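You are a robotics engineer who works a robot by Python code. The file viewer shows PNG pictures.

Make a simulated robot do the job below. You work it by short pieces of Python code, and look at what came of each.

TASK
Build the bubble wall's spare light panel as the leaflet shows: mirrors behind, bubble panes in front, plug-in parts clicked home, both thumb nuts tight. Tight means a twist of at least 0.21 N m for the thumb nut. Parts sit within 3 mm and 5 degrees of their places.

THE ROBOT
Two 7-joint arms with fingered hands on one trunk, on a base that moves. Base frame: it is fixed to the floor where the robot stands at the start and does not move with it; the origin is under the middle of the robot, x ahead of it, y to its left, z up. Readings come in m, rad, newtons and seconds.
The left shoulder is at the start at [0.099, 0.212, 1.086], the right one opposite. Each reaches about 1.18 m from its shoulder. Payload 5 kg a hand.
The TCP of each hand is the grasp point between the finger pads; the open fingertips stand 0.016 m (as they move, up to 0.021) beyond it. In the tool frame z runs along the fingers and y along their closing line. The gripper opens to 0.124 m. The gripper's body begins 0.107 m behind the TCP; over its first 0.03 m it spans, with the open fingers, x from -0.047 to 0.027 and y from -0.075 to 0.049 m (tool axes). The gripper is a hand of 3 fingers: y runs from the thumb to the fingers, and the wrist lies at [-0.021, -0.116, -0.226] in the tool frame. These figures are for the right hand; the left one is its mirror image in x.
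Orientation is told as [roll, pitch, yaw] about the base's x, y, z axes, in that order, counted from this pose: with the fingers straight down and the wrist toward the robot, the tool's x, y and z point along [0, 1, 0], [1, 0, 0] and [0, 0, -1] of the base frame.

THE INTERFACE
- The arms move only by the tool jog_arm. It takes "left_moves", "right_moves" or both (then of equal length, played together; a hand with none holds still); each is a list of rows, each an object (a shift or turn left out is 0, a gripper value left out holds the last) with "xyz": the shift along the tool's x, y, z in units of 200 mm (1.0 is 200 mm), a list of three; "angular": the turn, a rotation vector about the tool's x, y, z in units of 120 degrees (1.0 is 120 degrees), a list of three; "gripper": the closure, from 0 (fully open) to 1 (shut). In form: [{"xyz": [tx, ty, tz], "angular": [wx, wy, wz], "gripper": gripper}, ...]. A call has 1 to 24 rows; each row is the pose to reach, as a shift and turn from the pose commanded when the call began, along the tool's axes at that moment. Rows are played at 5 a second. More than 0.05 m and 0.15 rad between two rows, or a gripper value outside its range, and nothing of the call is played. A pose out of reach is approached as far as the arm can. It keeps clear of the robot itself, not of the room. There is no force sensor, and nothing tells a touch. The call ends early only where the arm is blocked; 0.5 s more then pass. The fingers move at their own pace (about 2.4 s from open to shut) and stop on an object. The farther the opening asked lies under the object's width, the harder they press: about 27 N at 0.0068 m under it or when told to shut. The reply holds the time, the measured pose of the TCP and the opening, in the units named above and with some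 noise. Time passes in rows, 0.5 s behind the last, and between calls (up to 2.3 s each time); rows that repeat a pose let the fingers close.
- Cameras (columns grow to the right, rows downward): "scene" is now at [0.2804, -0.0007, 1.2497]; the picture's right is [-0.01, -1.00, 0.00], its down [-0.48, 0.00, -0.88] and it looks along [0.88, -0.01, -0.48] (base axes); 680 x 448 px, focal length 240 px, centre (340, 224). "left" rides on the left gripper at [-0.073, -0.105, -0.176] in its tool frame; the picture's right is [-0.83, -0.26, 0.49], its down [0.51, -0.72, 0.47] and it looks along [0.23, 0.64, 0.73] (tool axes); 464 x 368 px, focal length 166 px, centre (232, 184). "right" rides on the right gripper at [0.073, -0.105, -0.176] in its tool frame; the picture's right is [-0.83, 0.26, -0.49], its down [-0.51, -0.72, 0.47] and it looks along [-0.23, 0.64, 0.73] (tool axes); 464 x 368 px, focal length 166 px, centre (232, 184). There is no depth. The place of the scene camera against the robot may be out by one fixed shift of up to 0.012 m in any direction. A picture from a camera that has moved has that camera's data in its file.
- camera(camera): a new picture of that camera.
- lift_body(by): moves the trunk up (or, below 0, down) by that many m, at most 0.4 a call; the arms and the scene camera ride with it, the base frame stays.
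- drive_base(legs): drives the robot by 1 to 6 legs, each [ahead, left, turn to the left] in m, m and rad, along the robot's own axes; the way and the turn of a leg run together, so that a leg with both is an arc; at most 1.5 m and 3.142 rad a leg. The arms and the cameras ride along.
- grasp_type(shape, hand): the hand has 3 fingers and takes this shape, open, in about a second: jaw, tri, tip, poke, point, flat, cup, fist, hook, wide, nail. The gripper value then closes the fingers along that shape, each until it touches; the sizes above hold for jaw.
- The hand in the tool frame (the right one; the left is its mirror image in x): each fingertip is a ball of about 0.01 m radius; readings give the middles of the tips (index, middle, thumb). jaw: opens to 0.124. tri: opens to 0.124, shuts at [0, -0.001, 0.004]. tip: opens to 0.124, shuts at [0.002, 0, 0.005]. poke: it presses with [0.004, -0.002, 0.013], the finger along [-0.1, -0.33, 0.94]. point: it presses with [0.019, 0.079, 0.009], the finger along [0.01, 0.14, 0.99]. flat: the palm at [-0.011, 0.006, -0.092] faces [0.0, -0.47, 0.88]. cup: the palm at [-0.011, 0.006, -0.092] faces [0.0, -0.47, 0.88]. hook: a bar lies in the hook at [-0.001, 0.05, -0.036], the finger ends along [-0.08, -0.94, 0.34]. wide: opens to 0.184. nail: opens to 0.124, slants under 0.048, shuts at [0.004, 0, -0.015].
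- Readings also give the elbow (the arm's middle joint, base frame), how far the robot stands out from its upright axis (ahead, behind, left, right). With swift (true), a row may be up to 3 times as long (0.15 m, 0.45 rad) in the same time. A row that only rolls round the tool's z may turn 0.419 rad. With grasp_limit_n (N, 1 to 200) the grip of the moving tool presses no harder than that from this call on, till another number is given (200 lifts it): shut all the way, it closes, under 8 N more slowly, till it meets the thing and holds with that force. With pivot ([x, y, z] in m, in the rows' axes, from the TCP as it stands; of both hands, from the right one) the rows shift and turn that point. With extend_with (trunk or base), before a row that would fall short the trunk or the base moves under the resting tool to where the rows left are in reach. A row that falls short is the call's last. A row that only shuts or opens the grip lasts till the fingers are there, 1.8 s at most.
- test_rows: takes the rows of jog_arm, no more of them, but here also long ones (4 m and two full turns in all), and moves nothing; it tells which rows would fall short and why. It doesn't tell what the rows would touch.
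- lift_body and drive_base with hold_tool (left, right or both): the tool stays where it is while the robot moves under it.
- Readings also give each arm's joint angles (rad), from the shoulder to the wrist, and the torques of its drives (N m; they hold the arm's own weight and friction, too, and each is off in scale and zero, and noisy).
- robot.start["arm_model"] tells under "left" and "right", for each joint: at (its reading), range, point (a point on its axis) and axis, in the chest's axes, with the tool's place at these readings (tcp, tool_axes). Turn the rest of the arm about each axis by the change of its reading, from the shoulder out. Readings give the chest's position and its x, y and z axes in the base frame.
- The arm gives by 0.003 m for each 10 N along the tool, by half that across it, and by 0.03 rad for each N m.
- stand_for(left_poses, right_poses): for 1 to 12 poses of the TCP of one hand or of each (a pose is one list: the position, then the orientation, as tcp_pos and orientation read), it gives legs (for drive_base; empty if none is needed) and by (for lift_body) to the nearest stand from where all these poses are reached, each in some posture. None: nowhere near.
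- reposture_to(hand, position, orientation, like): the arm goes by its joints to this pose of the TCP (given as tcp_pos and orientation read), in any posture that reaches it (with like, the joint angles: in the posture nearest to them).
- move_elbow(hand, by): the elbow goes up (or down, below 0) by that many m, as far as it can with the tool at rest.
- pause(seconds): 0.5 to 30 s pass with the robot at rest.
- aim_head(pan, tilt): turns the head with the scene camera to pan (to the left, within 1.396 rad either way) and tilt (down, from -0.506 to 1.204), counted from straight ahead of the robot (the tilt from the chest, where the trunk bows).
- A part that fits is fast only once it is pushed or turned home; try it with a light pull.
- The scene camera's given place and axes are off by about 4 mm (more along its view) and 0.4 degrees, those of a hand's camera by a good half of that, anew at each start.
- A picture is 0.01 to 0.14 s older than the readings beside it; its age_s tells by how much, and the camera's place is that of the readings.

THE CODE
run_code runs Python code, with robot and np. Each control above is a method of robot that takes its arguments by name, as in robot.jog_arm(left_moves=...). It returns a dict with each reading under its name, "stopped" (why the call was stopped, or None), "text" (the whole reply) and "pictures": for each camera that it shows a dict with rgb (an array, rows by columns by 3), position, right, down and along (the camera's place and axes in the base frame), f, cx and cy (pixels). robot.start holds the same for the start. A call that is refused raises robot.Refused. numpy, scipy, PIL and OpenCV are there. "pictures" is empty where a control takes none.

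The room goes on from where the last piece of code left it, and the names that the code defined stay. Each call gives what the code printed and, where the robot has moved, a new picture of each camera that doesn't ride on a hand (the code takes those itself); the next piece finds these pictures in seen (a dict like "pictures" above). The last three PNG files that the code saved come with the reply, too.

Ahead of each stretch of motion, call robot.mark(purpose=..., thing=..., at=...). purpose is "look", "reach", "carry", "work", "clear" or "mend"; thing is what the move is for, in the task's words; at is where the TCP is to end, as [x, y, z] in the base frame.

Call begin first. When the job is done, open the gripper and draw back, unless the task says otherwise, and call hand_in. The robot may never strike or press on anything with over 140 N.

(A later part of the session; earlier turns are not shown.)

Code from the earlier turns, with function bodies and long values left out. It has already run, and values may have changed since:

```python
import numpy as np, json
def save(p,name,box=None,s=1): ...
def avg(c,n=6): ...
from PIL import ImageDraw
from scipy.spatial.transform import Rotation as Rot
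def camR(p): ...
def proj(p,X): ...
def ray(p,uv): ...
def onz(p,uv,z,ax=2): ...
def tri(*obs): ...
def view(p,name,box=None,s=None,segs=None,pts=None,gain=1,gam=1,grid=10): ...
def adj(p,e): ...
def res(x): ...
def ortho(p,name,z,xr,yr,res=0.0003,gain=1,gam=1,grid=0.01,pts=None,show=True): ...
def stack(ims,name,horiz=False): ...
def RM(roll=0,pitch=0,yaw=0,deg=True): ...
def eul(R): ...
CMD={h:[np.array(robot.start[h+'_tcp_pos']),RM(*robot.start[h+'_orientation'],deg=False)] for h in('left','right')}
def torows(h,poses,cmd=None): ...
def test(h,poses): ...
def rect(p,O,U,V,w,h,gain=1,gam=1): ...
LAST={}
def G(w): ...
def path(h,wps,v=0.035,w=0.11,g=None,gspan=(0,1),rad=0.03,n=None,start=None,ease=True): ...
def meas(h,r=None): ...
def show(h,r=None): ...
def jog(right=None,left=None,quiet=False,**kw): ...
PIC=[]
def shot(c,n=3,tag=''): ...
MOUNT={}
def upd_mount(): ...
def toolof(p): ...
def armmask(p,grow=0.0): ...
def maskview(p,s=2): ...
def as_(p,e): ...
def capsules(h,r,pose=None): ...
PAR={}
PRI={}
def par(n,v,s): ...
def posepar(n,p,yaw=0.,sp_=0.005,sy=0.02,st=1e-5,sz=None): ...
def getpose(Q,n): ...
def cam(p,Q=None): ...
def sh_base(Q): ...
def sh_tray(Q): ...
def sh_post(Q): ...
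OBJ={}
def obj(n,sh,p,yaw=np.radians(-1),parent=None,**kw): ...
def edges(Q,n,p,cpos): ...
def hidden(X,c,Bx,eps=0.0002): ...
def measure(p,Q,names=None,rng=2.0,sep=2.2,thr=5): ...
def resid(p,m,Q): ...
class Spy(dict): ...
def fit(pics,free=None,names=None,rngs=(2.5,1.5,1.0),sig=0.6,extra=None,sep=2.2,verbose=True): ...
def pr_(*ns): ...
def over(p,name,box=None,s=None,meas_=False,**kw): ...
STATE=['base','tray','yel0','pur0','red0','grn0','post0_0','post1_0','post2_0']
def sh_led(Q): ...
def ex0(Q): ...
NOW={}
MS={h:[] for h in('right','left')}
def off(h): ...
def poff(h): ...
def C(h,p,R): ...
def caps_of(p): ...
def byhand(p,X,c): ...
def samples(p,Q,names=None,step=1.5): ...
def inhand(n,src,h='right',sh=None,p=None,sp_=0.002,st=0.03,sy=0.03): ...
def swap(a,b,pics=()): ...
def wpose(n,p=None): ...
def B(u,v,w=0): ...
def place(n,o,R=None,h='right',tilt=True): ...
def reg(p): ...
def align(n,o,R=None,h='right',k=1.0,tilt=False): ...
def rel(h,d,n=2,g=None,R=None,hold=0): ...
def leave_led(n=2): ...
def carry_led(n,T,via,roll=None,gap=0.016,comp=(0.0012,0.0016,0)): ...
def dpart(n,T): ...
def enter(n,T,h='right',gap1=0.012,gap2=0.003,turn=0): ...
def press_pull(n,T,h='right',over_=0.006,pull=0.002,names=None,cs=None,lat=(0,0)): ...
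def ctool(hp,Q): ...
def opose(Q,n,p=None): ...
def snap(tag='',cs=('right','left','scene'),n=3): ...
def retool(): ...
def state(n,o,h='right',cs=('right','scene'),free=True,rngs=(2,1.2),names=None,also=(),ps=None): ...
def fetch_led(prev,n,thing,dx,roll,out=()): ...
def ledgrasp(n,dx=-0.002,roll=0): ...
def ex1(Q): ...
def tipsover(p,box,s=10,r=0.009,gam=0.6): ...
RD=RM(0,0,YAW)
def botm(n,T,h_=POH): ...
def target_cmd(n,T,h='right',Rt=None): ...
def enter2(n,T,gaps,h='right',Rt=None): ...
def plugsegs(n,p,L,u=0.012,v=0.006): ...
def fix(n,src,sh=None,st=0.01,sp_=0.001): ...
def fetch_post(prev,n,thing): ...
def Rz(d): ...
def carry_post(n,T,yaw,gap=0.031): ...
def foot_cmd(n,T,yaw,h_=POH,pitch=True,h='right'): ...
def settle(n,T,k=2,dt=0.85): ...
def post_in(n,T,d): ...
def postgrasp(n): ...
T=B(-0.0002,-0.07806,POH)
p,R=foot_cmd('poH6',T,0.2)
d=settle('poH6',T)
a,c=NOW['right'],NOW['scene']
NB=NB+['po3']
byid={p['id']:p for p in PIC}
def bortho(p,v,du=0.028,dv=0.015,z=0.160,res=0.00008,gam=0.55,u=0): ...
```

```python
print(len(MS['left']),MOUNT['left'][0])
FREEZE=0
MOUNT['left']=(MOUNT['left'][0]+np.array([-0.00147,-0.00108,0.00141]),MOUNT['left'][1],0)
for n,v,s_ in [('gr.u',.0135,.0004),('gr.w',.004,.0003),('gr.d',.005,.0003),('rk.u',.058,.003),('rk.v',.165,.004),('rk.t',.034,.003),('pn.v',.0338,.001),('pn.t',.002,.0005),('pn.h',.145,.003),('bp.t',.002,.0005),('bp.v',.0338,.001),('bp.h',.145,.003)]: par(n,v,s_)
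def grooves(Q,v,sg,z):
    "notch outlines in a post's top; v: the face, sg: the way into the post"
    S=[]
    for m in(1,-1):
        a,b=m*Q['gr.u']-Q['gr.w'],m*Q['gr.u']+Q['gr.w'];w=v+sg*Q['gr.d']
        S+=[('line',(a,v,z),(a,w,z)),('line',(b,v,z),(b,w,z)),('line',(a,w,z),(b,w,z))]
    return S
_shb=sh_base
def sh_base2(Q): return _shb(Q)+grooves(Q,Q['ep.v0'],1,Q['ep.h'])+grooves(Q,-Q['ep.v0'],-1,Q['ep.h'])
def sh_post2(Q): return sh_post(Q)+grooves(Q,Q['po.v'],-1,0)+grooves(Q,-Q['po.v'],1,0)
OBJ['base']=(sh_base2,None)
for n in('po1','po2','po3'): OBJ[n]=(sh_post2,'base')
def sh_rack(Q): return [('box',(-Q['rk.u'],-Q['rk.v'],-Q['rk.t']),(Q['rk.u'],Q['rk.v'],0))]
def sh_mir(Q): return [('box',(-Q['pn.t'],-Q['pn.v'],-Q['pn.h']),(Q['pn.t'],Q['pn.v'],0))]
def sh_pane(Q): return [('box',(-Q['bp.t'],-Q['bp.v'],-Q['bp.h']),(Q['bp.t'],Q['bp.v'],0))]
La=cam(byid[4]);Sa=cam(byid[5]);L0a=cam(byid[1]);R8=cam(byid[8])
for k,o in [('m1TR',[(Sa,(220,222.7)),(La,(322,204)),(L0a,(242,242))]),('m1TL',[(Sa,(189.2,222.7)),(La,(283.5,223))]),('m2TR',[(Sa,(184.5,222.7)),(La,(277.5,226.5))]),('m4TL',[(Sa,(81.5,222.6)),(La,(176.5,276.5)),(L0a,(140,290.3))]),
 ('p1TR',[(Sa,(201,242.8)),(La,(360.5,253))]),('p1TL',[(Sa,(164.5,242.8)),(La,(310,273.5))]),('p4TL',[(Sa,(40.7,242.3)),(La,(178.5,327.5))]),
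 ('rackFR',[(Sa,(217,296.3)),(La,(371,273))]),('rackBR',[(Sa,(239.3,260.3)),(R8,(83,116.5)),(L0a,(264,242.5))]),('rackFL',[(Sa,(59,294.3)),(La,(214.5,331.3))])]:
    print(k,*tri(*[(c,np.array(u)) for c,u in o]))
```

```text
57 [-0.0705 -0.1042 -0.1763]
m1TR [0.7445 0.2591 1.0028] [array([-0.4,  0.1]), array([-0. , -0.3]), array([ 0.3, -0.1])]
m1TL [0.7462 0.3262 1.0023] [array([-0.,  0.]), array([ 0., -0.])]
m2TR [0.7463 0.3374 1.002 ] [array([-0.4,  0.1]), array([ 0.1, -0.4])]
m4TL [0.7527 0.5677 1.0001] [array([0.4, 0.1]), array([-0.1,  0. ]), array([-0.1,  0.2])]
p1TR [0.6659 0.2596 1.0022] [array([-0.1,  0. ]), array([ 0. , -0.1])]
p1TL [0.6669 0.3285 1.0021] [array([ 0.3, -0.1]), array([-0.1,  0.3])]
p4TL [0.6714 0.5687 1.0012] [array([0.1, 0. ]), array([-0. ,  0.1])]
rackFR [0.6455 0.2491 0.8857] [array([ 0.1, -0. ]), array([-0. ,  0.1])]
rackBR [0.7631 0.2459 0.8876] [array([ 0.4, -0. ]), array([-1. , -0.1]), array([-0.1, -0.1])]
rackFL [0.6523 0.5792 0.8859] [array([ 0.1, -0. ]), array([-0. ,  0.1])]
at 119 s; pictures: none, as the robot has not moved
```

```python
obj('rack',sh_rack,(0.7075,0.413,0.8862))
for i in range(4):
    obj('m%d_0'%i,sh_mir,(0.7453+0.0016*i,0.2930+0.080*i,1.002),st=0.02,sp_=0.002);obj('b%d_0'%i,sh_pane,(0.6663+0.0016*i,0.2945+0.080*i,1.002),st=0.02,sp_=0.002)
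RK=['rack']+['m%d_0'%i for i in range(4)]+['b%d_0'%i for i in range(4)]
STATE+=RK
for p in PIC: p['objs']+=RK
sub=[byid[i] for i in(0,1,4,5,8,9,11,33,35,62,105,107)]
def ex2(Q): return [(Q[n+'.z']-Q['m0_0.z'])/0.0002 for n in RK[2:]]+[(Q['pn.v']-Q['bp.v'])/0.0002]+[Q[n+'.a']/0.002 for n in RK[1:]]
fit(sub,free=RK+['rk','pn.v','pn.t','bp.v','bp.t'],names=RK,extra=ex2,rngs=(2,1.5,1.0),sep=1.5);pr_(*RK,'rk','pn','bp')
sub=[byid[i] for i in(8,11,21,61,86,92,100,106,114)]
fit(sub,free=['gr','po1','po2']+['pic%d'%p['id'] for p in sub],names=NB[:-1],rngs=(1.2,1.0));pr_('gr','po1','po2')
stack([over(byid[4],None,(165,190,385,345),4),over(byid[105],None,(30,210,250,315),4)],'a.png')
for v in(0.117,0.039,-0.039,-0.117):
    q=B(0.0135,v,0)
    print(v,test('left',[([0.7453,0.293,0.992],RD),([0.7453,0.293,1.2],RD),([q[0],q[1],1.2],RD),([q[0],q[1],1.024],RD)])[:200])
```

```text
[('s0', 768, 0.16), ('l1', 325, 0.43), ('l4', 527, 0.39), ('s5', 754, 0.18), ('r8', 277, 0.18), ('l9', 534, 0.4), ('r11', 272, 0.17), ('r33', 793, 0.39), ('r35', 754, 0.59), ('l62', 497, 0.36), ('s105', 752, 0.17), ('s107', 764, 0.17)]
rack x=708.69(0.20) y=413.19(0.24) z=886.33(0.23) c=-1.19(0.05)
m0_0 x=745.85(0.19) y=292.38(0.18) z=1001.29(0.15) a=-0.03(0.11) b=0.05(0.18) c=-1.95(0.23)
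m1_0 x=747.95(0.26) y=372.44(0.45) z=1001.31(0.24) a=-0.00(0.11) b=0.46(0.29) c=-1.69(0.38)
m2_0 x=749.32(0.50) y=451.79(0.51) z=1001.32(0.24) a=-0.00(0.11) b=0.26(0.39) c=-0.81(0.37)
m3_0 x=751.13(0.24) y=532.00(0.38) z=1001.33(0.23) a=-0.00(0.11) b=0.11(0.30) c=-0.80(0.31)
b0_0 x=666.25(0.17) y=293.80(0.22) z=1001.27(0.23) a=-0.03(0.11) b=-0.05(0.17) c=-0.97(0.29)
b1_0 x=667.69(0.19) y=373.75(0.35) z=1001.29(0.23) a=0.00(0.11) b=-0.19(0.26) c=-1.11(0.32)
b2_0 x=669.44(0.18) y=453.84(0.32) z=1001.25(0.23) a=0.01(0.11) b=-0.09(0.22) c=-1.22(0.25)
b3_0 x=671.70(0.19) y=534.43(0.37) z=1001.26(0.22) a=-0.00(0.11) b=0.06(0.20) c=-1.04(0.23)
rk u=59.71(0.09) v=165.31(0.17) t=34.70(0.22)
pn v=33.71(0.13) t=2.31(0.07) h=145.00(0.00)
bp t=2.46(0.06) v=33.74(0.12) h=145.00(0.00)
[('r8', 1153, 0.21), ('r11', 1164, 0.2), ('r21', 1196, 0.16), ('r61', 577, 0.17), ('r86', 626, 0.16), ('r92', 739, 0.16), ('r100', 866, 0.17), ('r106', 996, 0.15), ('r114', 1128, 0.15)]
gr u=13.47(0.07) w=4.37(0.07) d=4.99(0.06)
po1 x=-0.04(0.19) y=78.07(0.13) z=159.74(0.30) a=-0.06(0.10) b=0.04(0.09) c=-0.04(0.25)
po2 x=0.04(0.39) y=-0.01(0.15) z=159.59(0.63) a=-0.02(0.15) b=0.04(0.16) c=-0.32(0.37)
0.117 every row is in reach
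left fingertips at the last pose, as now bent (base frame): [[0.766, 0.095, 1.019], [0.767, 0.118, 1.019], [0.706, 0.105, 1.021]]
0.039 every row is in reach
left fingertips at the last pose, as now bent (base frame): [[0.765, 0.017, 1.019], [0.765, 0.04, 1.019], [0.704, 0.027, 1.021]]
-0.039 left hand would fall short: row 4 (row 4: the arm would meet the other arm; short by 0.091 m and 0.0 rad; the last pose is in reach with the trunk moved by -0.1 m; with extend_with the robot looks for
-0.117 left hand would fall short: row 4 (row 4: the arm would meet the other arm; short by 0.105 m and 0.0 rad; the last pose is in reach with the trunk moved by -0.2 m; with extend_with the robot looks for
at 119 s; pictures: scene, a.png
```

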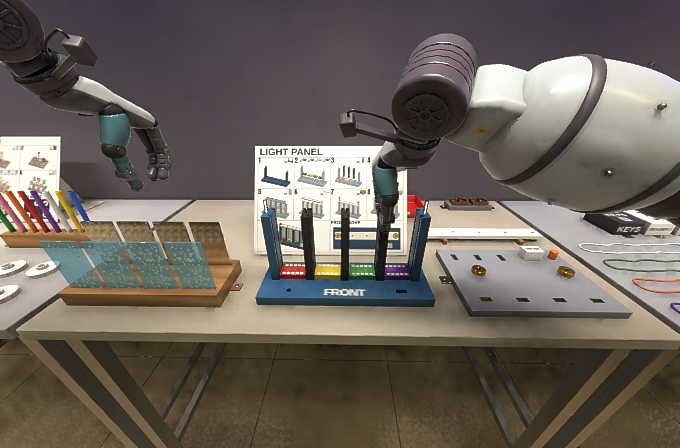

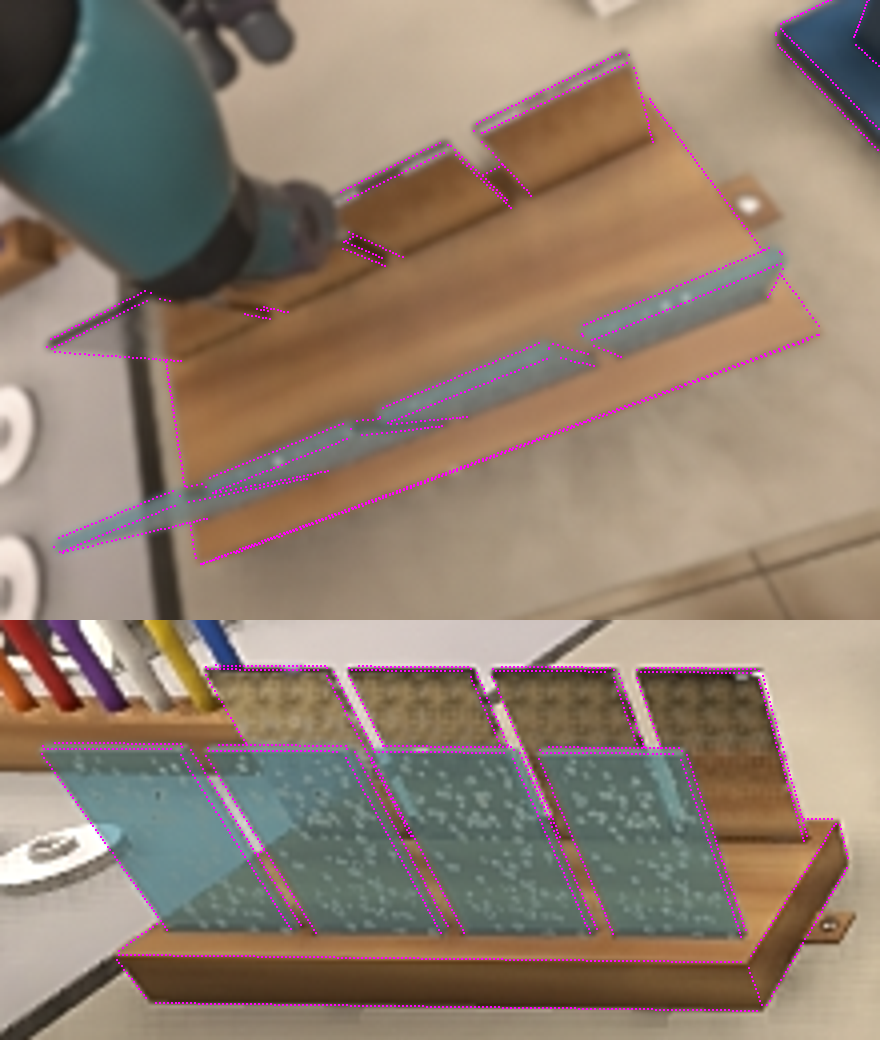

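```python
R104,S105,R90,S91,R51=[cam(byid[i]) for i in(104,105,90,91,51)]
for k,o in [('h1',[(R104,(154,157)),(R90,(179.1,172.2)),(R51,(205.5,185.4))]),('h2',[(R104,(187.8,176.3)),(R90,(210.4,190)),(S91,(452.9,232.1))]),('h3',[(R104,(217.4,193.2)),(S105,(478.9,232.4))])]:
    print(k,*tri(*[(c,np.array(u)) for c,u in o]))
print(onz(S105,(532.1,232.6),0.880))
print('corner',[onz(R104,u,0.880) for u in((152.5,146.5),(140.5,159.5))])
```

```text
h1 [ 0.914  -0.263   0.8763] [array([-0.1, -0. ]), array([0. , 0.1]), array([ 0. , -0.1])]
h2 [ 0.9132 -0.3434  0.8753] [array([ 0. , -0.1]), array([0. , 0.2]), array([-0.1, -0. ])]
h3 [ 0.9107 -0.4213  0.8758] [array([-0., -0.]), array([0., 0.])]
[ 0.9014 -0.5735  0.88  ]
corner [array([ 0.9339, -0.248 ,  0.88  ]), array([ 0.8899, -0.2479,  0.88  ])]
at 119 s; pictures: none, as the robot has not moved
```

```python
YAW=np.degrees(PAR['base.c']); RD=RM(0,0,YAW)
p0=CMD['right'][0]+[0,0,off('right')[0][2]+0.0003];R0_=CMD['right'][1]
full=path('right',[(np.r_[p0[:2],1.10],R0_,0.03),([0.79,-0.27,1.10],RD,0.06),([0.9105,-0.4185,0.96],RD)],start=(p0,R0_),g=(G(0.062),G(0.07)),v=0.04)
robot.mark(purpose='clear',thing='third post',at=(p0+[0,0,0.05]).tolist())
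jog([(p0,R0_,G(0.046)),(p0,R0_,G(0.058))]+full[:1],quiet=True)
def panegrasp(n,depth=0.008):
    o,R=getpose(PAR,n); return o+np.array([0.0008,-0.0035,-depth])
NOW['tool']['left']=ctool(NOW['hp']['left'],PAR);poff('left')
OL=off('left')[0].copy()
gp=panegrasp('m1_0')
robot.mark(purpose='reach',thing='first mirror',at=gp.tolist())
pl_=path('left',[(gp-OL,RD)],n=8,g=(G(0.04),G(0.026)))
pl_=[(CMD['left'][0],CMD['left'][1],None)]*(len(full)-1-len(pl_))+pl_
jog(full[1:],pl_)
b,c,a=snap('m1 pre',('left','scene','right'))
fit([a,b,c],free=['po3']+['pic%d'%p['id'] for p in(a,b,c)],names=NB+RK+['tray'],rngs=(2,1.2),sep=1.5);retool();poff('left');print(gp);pr_('po3')
stack([over(b,None,(180,170,340,310),5,gam=0.8),over(c,None,(90,150,230,290),5)],'a.png',True)
```

```text
left actual [ 744.59  374.2  1100.68] eul [ 0.18  0.2  -0.94] act-cmd [0.59 3.2  0.68] [0.18 0.2  0.06]
R t=124.6 pos [ 913.3 -419.4  960.1] err [ 2.8 -0.9  0.1] rot err [0.23 0.11 0.07] open 0.069 tips [[-0.2, 44.5, 4.5], [-13.3, -4.0, -57.6], [-0.5, -44.2, 4.2]] 
L t=124.6 pos [746.5 366.3 993.3] err [-1.7  0.6  0.7] rot err [0.17 0.11 0.19] open 0.0248 tips [[-8.3, 23.0, 5.2], [14.4, 22.3, 4.4], [-0.2, -23.8, 3.9]] 
[('r120', 346, 0.18), ('l118', 1229, 0.32), ('s119', 2454, 0.2)]
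left actual [747.97 367.95 993.27] eul [ 0.15  0.16 -1.02] act-cmd [-0.2   2.2   0.64] [0.16 0.16 0.15]
[0.7488 0.3689 0.9933]
po3 x=-0.41(0.87) y=-77.76(0.39) z=159.44(0.58) a=-0.02(0.28) b=0.16(0.40) c=0.70(0.68)
at 125 s; pictures: scene, a.png
```

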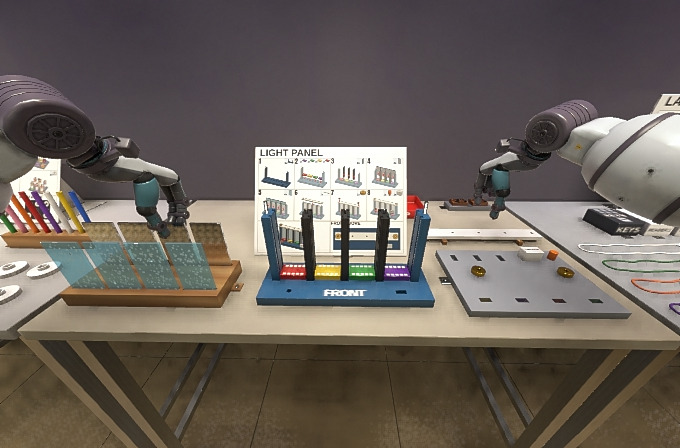

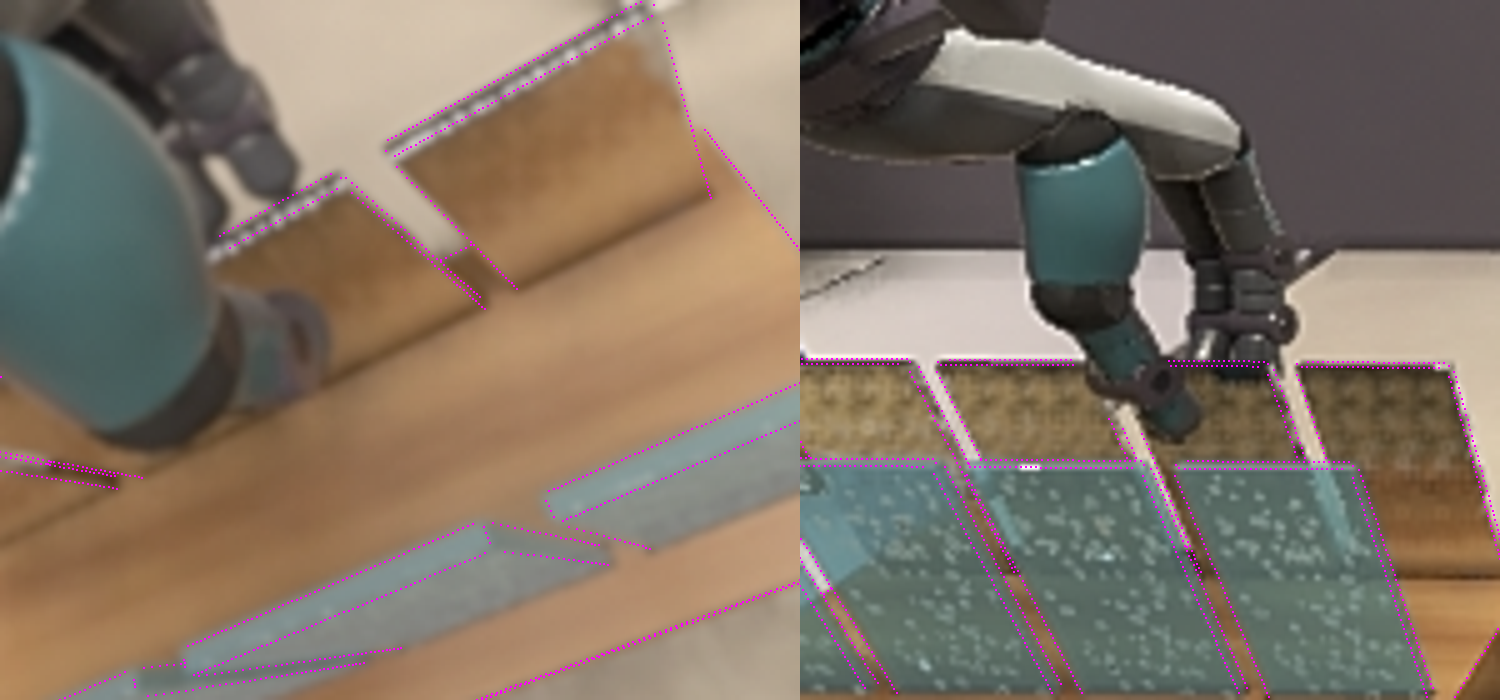

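```python
p0=CMD['left'][0]+[0.0006,0.0006,0];R0_=CMD['left'][1]
jog(left=[(p0,R0_,G(0.016)),(p0,R0_,1.0)])
b,c=snap('m1 grasp',('left','scene'))
inhand('mH0','m1_0',h='left',st=0.03,sy=0.03,sp_=0.0015);swap('m1_0','mH0',[b,c])
def state(n,o,h='right',cs=None,free=True,rngs=(2,1.2),names=None,also=(),ps=None,sep=None,extra=None):
    ps=ps or snap(n,cs or (h,'scene'))
    fit(ps,free=([n] if free else [])+list(also)+['pic%d'%p['id'] for p in ps],names=names or [n,'base'],rngs=rngs,sep=sep or (1.5 if h=='left' else 2.2),extra=extra);retool()
    w,R=opose(PAR,n,NOW);Rb=getpose(PAR,'base')[1]
    print('part-place',np.round(Rb.T@(w-o)*1000,2),'turn',np.round(Rot.from_matrix(Rb.T@R).as_euler('xyz',degrees=True),2));pr_(n);poff(h)
    return ps
state('mH0',getpose(PAR,'m1_0')[0],'left',names=['mH0']+NB+RK,ps=[b,c])
stack([over(b,None,(180,170,340,310),5,gam=0.8),over(c,None,(90,150,230,290),5)],'a.png',True)
robot.mark(purpose='carry',thing='first mirror',at=B(0.0135,-0.117,0.151).tolist())
if LAST['r']['left_opening']<0.008:
    jog(left=[(p0+[0,0,z],R0_,None) for z in(0.006,0.016,0.03,0.05)])
    inhand('mH1','mH0',h='left',st=0.05,sy=0.03,sp_=0.001,p=None);swap('mH0','mH1')
    b,c=state('mH1',getpose(PAR,'m1_0')[0],'left',names=['mH1']+NB+RK,rngs=(3,2,1.2))
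    stack([over(b,None,(180,170,340,310),5,gam=0.8),over(c,None,(90,130,230,290),5)],'b.png',True)
```

```text
L t=126.6 pos [748.4 366.3 990.9] err [-0.4 -0.  -1.7] rot err [0.17 0.11 0.19] open 0.0008 tips [[-5.1, 7.8, 5.0], [15.5, 7.8, 3.5], [0.4, -11.4, 3.5]] 
[('l121', 1247, 0.29), ('s122', 2028, 0.2)]
part-place [-1.15  0.09  0.39] turn [ 0.31  0.22 -0.07]
mH0 x=-2.62(0.70) y=4.67(0.56) z=8.52(1.04) a=0.21(1.01) b=0.09(1.13) c=-0.23(0.93)
left actual [749.33 367.86 993.16] eul [ 0.1   0.13 -1.  ] act-cmd [0.56 1.52 0.54] [0.1  0.13 0.16]
L t=127.9 pos [ 748.   366.1 1042. ] err [-0.8 -0.2 -0.6] rot err [0.23 0.11 0.02] open 0.0001 tips [[-7.9, 6.9, 5.0], [15.2, 9.1, 3.7], [0.2, -10.7, 2.4]] 
[('l123', 1171, 0.3), ('s124', 2073, 0.2)]
part-place [-1.99 -1.18 51.52] turn [ 0.31  2.65 -1.08]
mH1 x=-2.98(0.50) y=4.22(0.46) z=8.98(0.70) a=0.29(0.52) b=2.62(0.31) c=-1.22(0.59)
left actual [ 748.84  367.04 1043.84] eul [ 0.02  0.03 -1.03] act-cmd [0.07 0.7  1.21] [0.02 0.03 0.13]
at 128 s; pictures: scene, a.png, b.png
```

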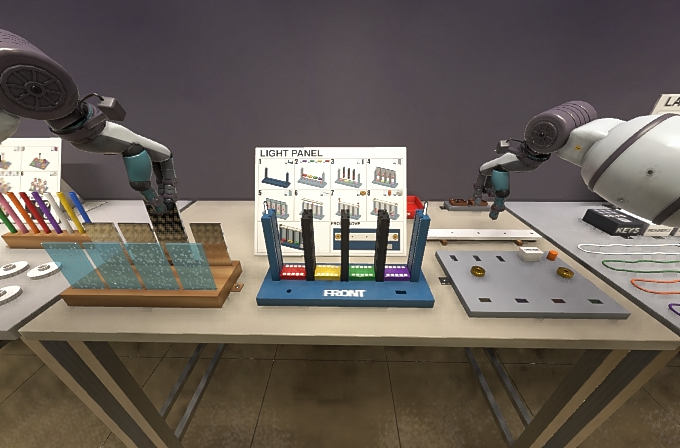

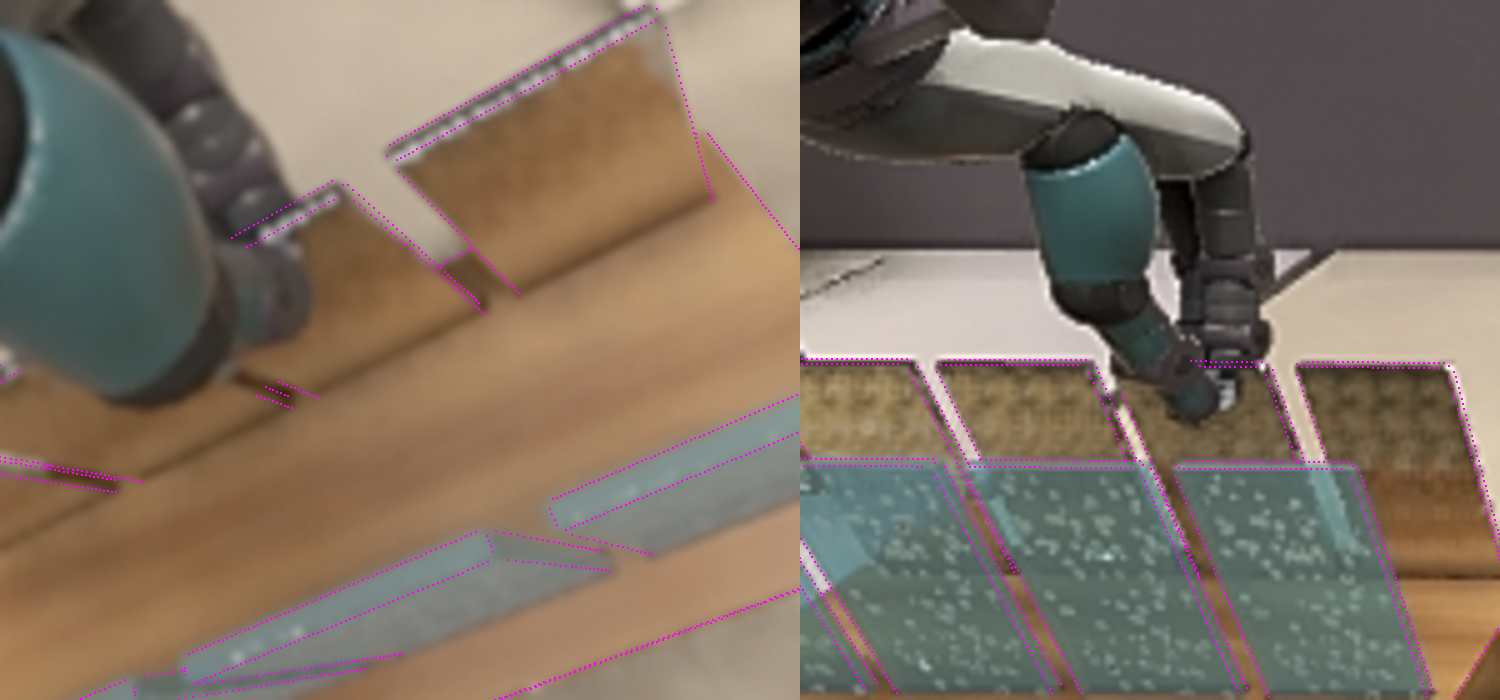

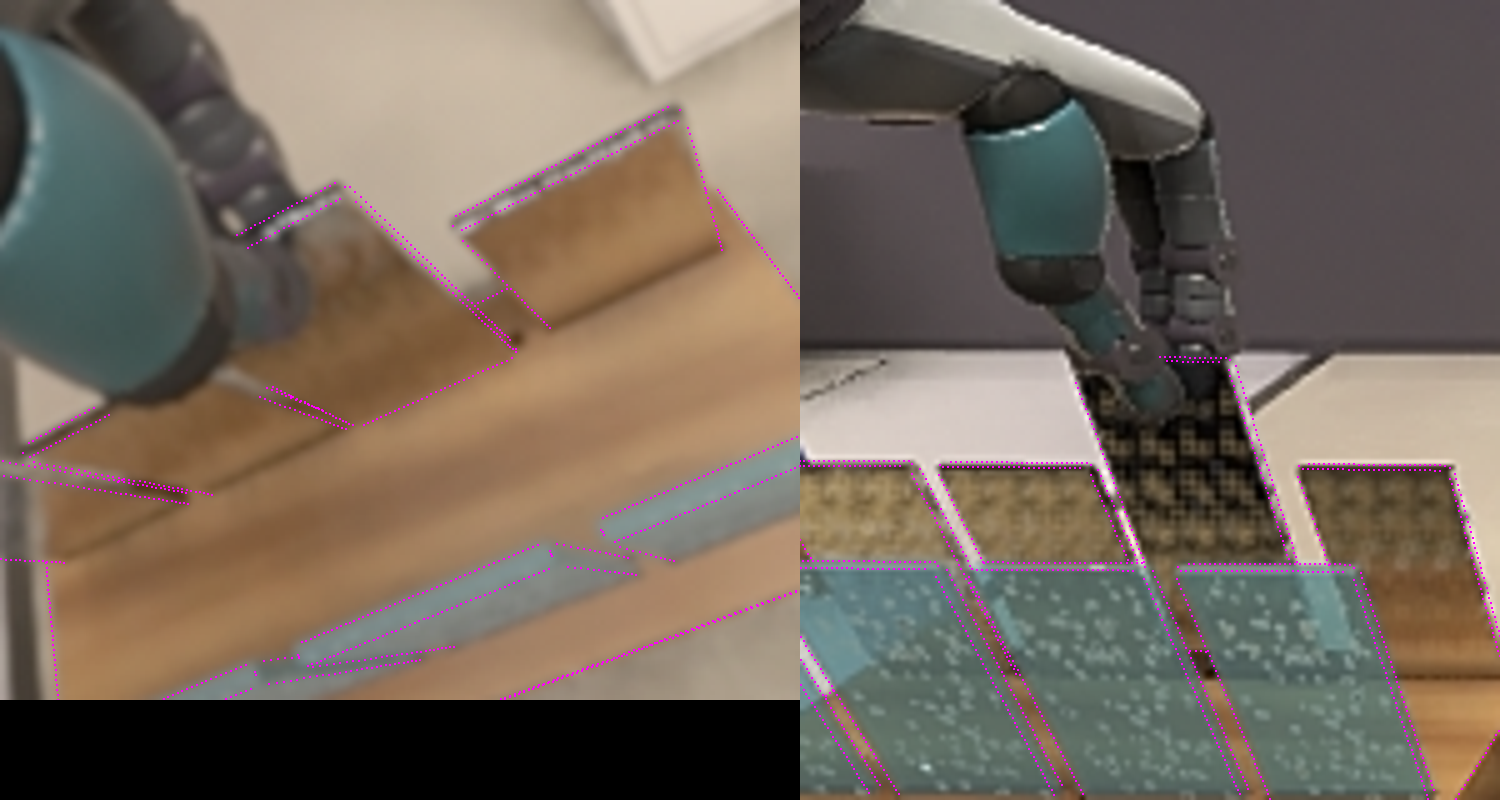

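```python
PH=0.145
def bay(i,front=False):
    return B((-1 if front else 1)*PAR['gr.u'],(1.5-i)*PAR['pitch']+(0.0002 if i==0 else -0.0002 if i==3 else 0),0.0138+PH)
def carry_pane(n,T,clear=0.014,front=False,tilt=None):
    top=T+[0,0,0.160-0.0138+clear]
    tp,tR=place(n,top,h='left');p0,R0_=CMD['left'];tp=tp-OL
    xm=tp[0]+(-0.03 if front else 0.025)
    wps=[([p0[0],p0[1]-0.005,tp[2]-0.02],tR,0.05),([xm,0.23,tp[2]+0.008],tR,0.04),([xm,0.125,tp[2]+0.008],tR,0.03)] if tp[1]<0.08 else [([p0[0],p0[1]-0.005,tp[2]-0.02],tR,0.05),([xm,0.22,tp[2]+0.008],tR,0.04),([xm,tp[1]+0.004,tp[2]+0.008],tR,0.015)]
    pr=path('left',wps+[(tp,tR)],v=0.036)
    return pr+[pr[-1]]
OL=np.array([0.0003,0.0016,0.0008])
T=bay(0)
pl_=carry_pane('mH1',T)
for q in pl_: print(np.round(q[0]*1000),end=' ')
print(test('left',pl_[:24]))
robot.mark(purpose='carry',thing='first mirror',at=place('mH1',T,h='left')[0].tolist())
jog(left=pl_)
inhand('mH2','mH1',h='left',st=0.04,sy=0.03,sp_=0.001) if False else None
b,c=snap('m hover',('left','scene'))
stack([over(b,None,(190,170,350,330),5,gam=0.8),over(c,None,(230,80,350,240),5)],'a.png',True)
```

```text
[ 749.  366. 1061.] [ 749.  364. 1092.] [ 749.  362. 1126.] [ 750.  348. 1156.] [ 754.  319. 1173.] [ 758.  286. 1180.] [ 761.  253. 1186.] [ 764.  220. 1191.] [ 765.  186. 1193.] [ 765.  152. 1193.] [ 765.  118. 1193.] [ 752.  100. 1188.] [ 740.   98. 1185.] [ 740.   98. 1185.] every row is in reach
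left fingertips at the last pose, as now bent (base frame): [[0.747, 0.091, 1.18], [0.749, 0.114, 1.181], [0.729, 0.099, 1.181]]
L t=131.1 pos [ 740.7   96.6 1183.9] err [ 0.3 -1.7 -0.8] rot err [0.   0.04 0.05] open 0.0002 tips [[-11.2, 7.9, 5.2], [16.3, 8.5, 4.3], [-0.7, -11.4, 2.5]]
at 131 s; pictures: scene, a.png
```

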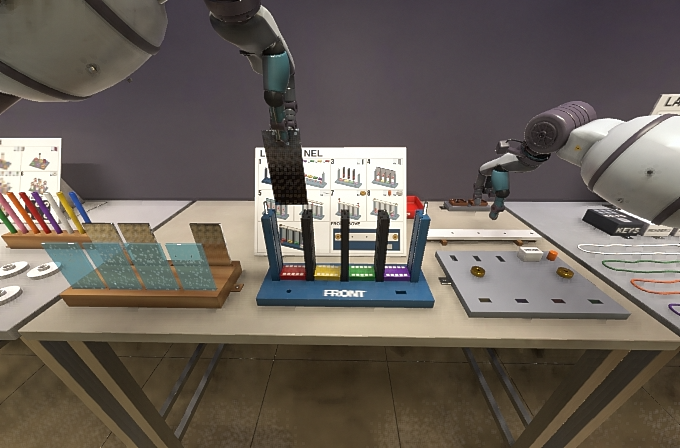

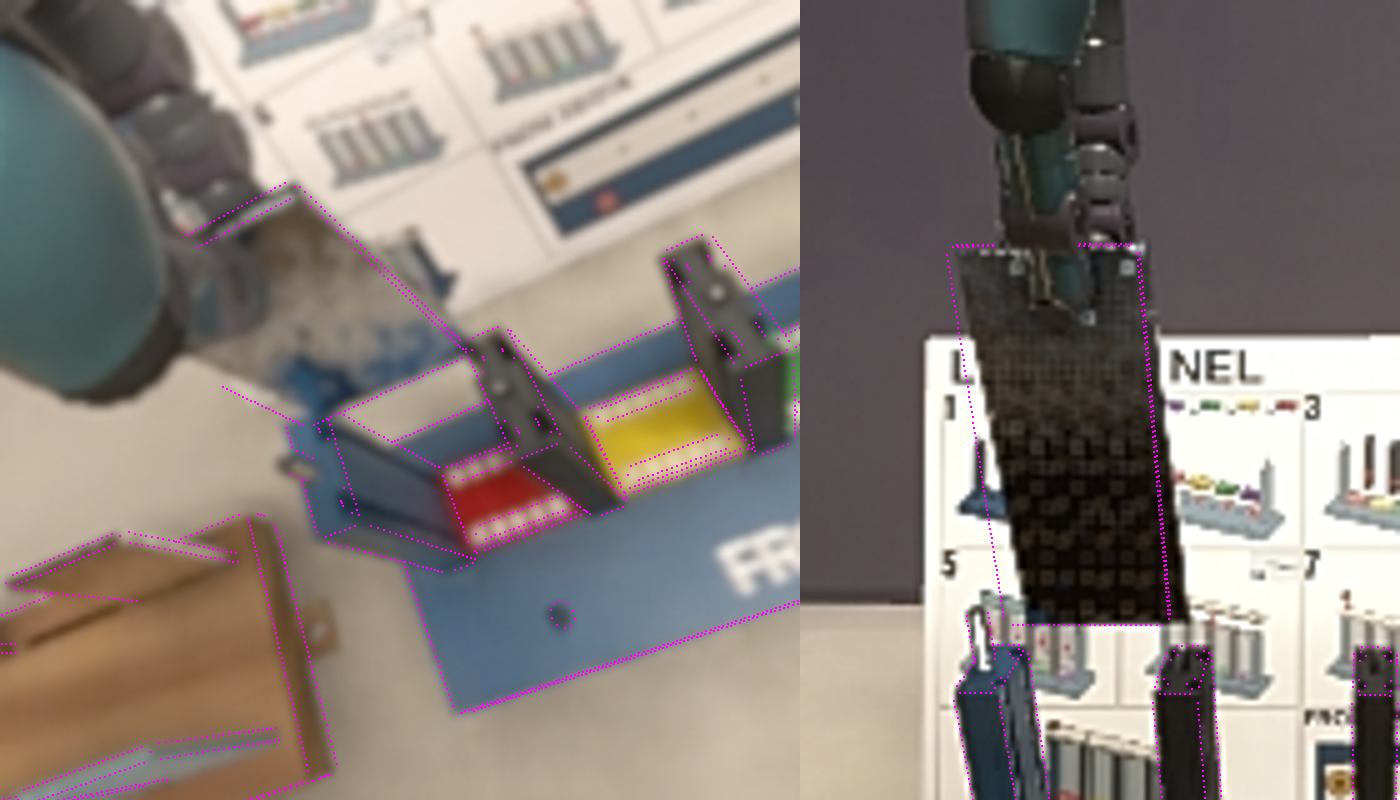

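```python
def reacq(n,new,src_pics,h='left',st=0.06,sp_=0.002,sy=0.04):
    obj(new,OBJ[n][0],getpose(PAR,n)[0],parent=h,sp_=sp_,st=st,sy=sy)
    for k in 'abc': par(new+'.'+k,PAR[n+'.'+k],PRI[new+'.'+k][1])
    swap(n,new,src_pics)
def ends(n,T,h_=None):
    h_=h_ or PH;w,R=opose(PAR,n,NOW);Rb=getpose(PAR,'base')[1];out=[]
    for m in(1,-1): out.append(Rb.T@(w+R@[0,m*0.034,-h_]-(T-[0,0,h_]))-[0,m*0.034,0.160-0.0138])
    print('lower corners vs groove mouths (left,right)',np.round(out[0]*1000,2),np.round(out[1]*1000,2));return np.mean(out,0)
reacq('mH1','mH2',[b,c]);PAR['mH2.a']-=np.radians(2);PAR['mH2.y']-=0.002
state('mH2',T,'left',names=['mH2']+NB+RK,rngs=(4,3,2,1.2),ps=[b,c],also=['pn.h']);ends('mH2',T,PAR['pn.h']);pr_('pn')
stack([over(b,None,(190,170,350,330),5,gam=0.8),over(c,None,(230,80,350,240),5)],'a.png',True)
LAST['r']=robot.pause(seconds=1.0);show('left')
b,c=state('mH2',T,'left',names=['mH2']+NB+RK,rngs=(3,2,1.2));ends('mH2',T,PAR['pn.h'])
stack([over(b,None,(190,170,350,330),5,gam=0.8),over(c,None,(230,80,350,240),5)],'b.png',True)
```

```text
[('l125', 1252, 0.26), ('s126', 2087, 0.21)]
part-place [  1.17  -1.94 159.38] turn [-2.23 -0.14 -2.15]
mH2 x=-2.85(0.75) y=3.03(0.48) z=8.20(1.13) a=-1.90(0.36) b=2.46(0.36) c=-3.38(0.68)
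left actual [ 741.69   99.07 1185.43] eul [-0.49 -2.58  0.08] act-cmd [1.26 0.81 0.75] [-0.14  0.04  0.01]
lower corners vs groove mouths (left,right) [ 2.58 -7.63 11.96] [ 0.02 -7.53 14.61]
pn v=33.71(0.13) t=2.31(0.07) h=144.80(1.21)
L t=132.1 pos [ 740.5   97.  1184.4] err [ 0.1 -1.3 -0.3] rot err [0.   0.04 0.05] open 0.0002 tips [[-11.2, 7.9, 5.2], [16.3, 8.5, 4.3], [-0.7, -11.4, 2.5]] 
[('l127', 1242, 0.24), ('s128', 2080, 0.21)]
part-place [  0.91  -1.5  159.75] turn [-2.3  -0.14 -2.06]
mH2 x=-2.82(0.54) y=3.05(0.45) z=8.02(0.63) a=-1.93(0.34) b=2.47(0.23) c=-3.29(0.69)
left actual [ 741.4    99.5  1185.98] eul [-0.52 -2.59  0.09] act-cmd [0.97 1.23 1.3 ] [-0.17  0.03  0.02]
lower corners vs groove mouths (left,right) [ 2.28 -7.35 12.3 ] [-0.16 -7.25 15.02]
at 132 s; pictures: scene, a.png, b.png
```

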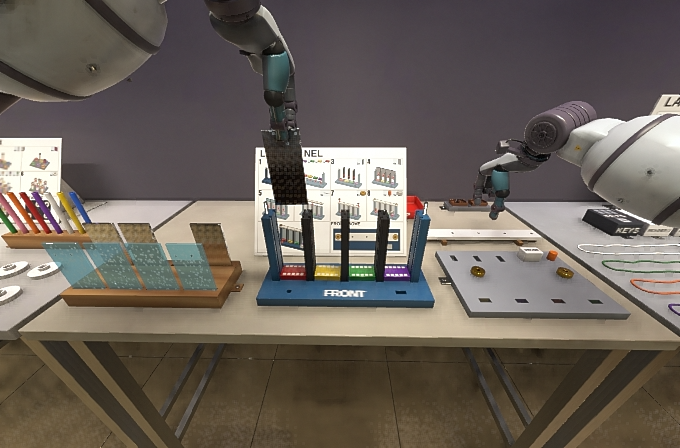

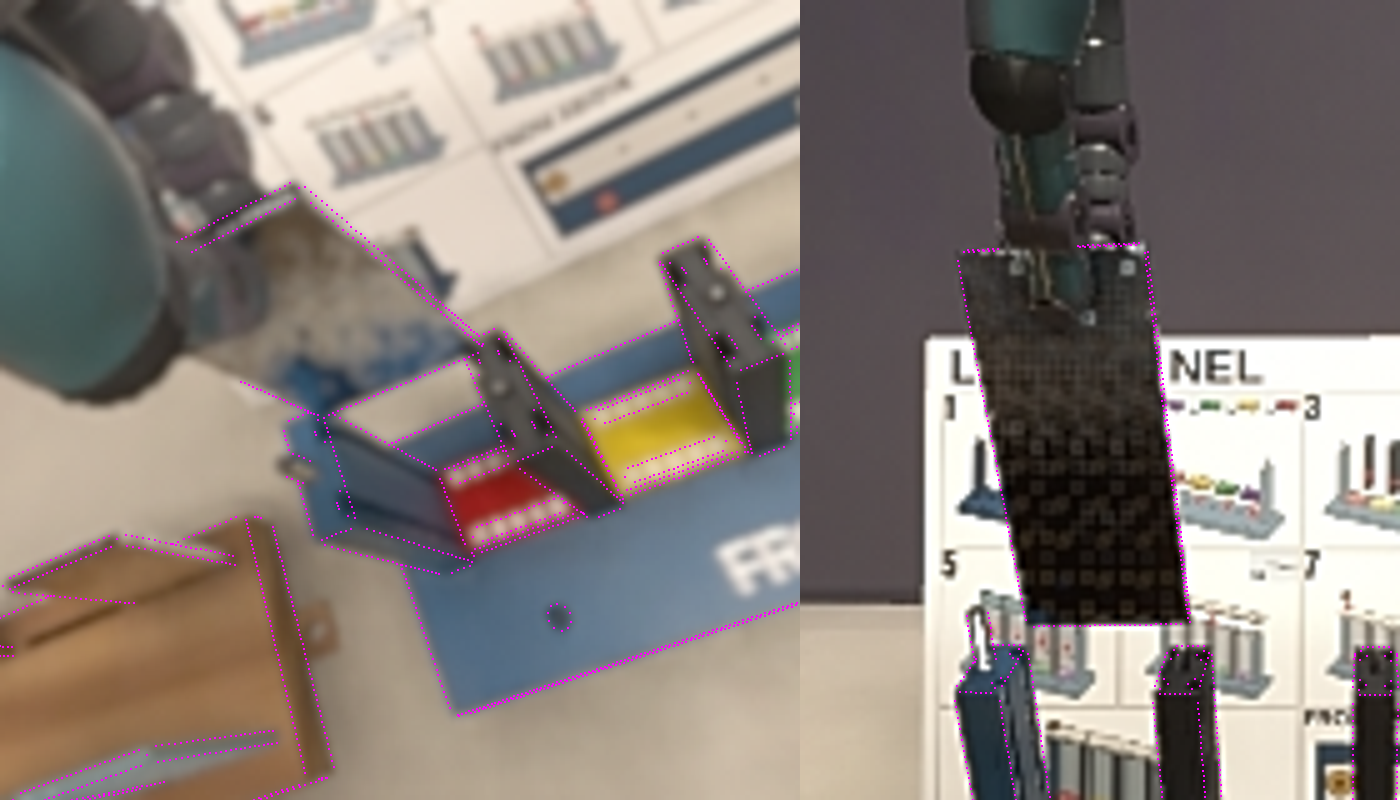

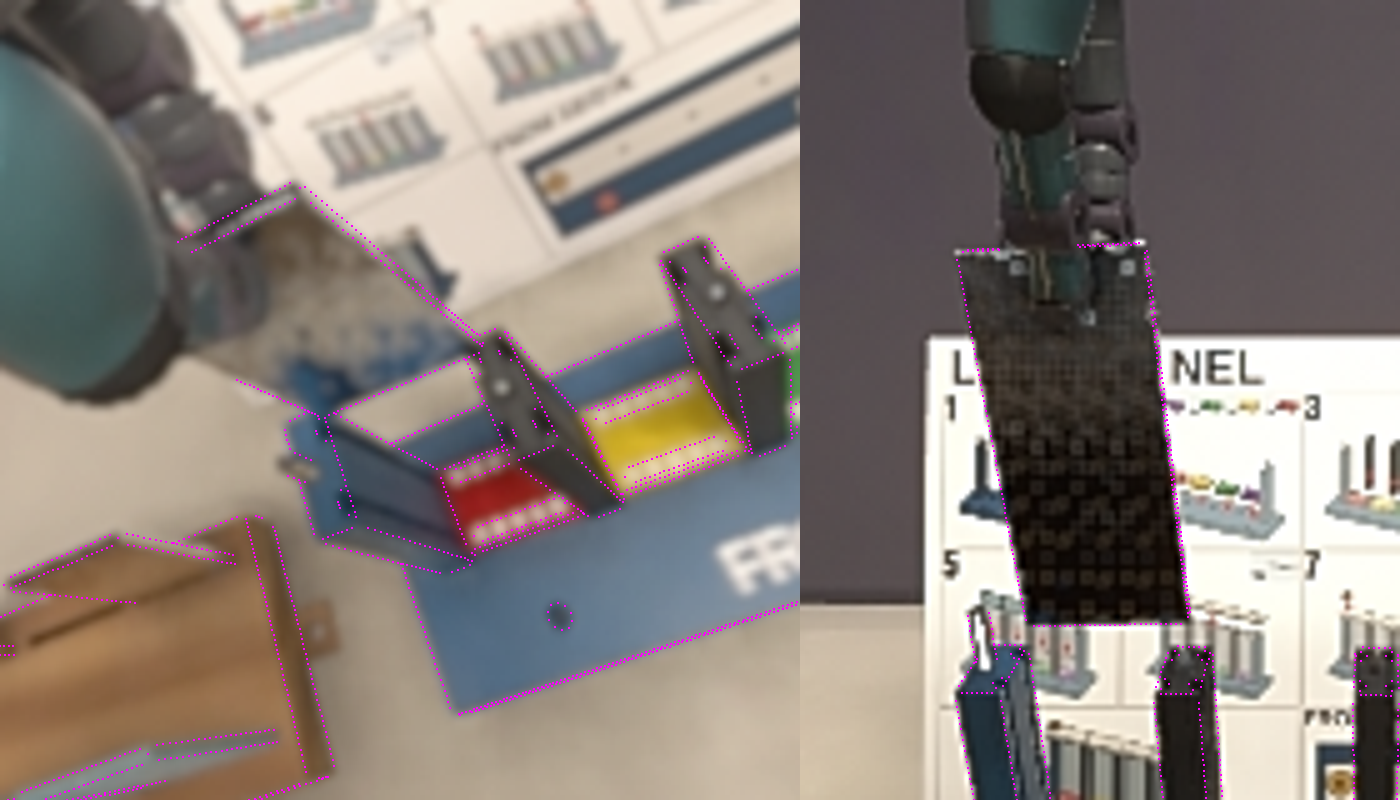

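```python
UP=0.160-0.0138
jog(left=enter2('mH2',T,[UP+0.009,UP+0.005,UP+0.004],h='left'))
b,c=state('mH2',T,'left',names=['mH2']+NB+RK,rngs=(3,2,1.2));d=ends('mH2',T)
stack([over(b,None,(235,215,315,285),9,gam=0.7),over(c,None,(255,180,325,230),10)],'a.png',True)
```

```text
L t=133.1 pos [ 738.9   99.6 1176.1] err [-0.7 -0.6  1.1] rot err [ 0.16 -0.03 -0.12] open 0.0009 tips [[-6.5, 8.8, 4.9], [15.4, 8.5, 2.5], [0.4, -11.2, 2.6]] 
[('l129', 1210, 0.28), ('s130', 2081, 0.21)]
part-place [ -0.09   1.88 150.74] turn [ 0.02 -0.24  3.63]
mH2 x=-2.33(0.72) y=5.02(0.70) z=7.78(0.72) a=-2.04(0.53) b=2.47(0.26) c=0.27(1.24)
left actual [ 740.15  101.38 1177.  ] eul [ 2.07 -2.69  2.11] act-cmd [0.51 1.17 1.98] [ 0.12 -0.08  0.1 ]
lower corners vs groove mouths (left,right) [-1.65  1.9   4.56] [2.66 2.04 4.53]
at 133 s; pictures: scene, a.png
```

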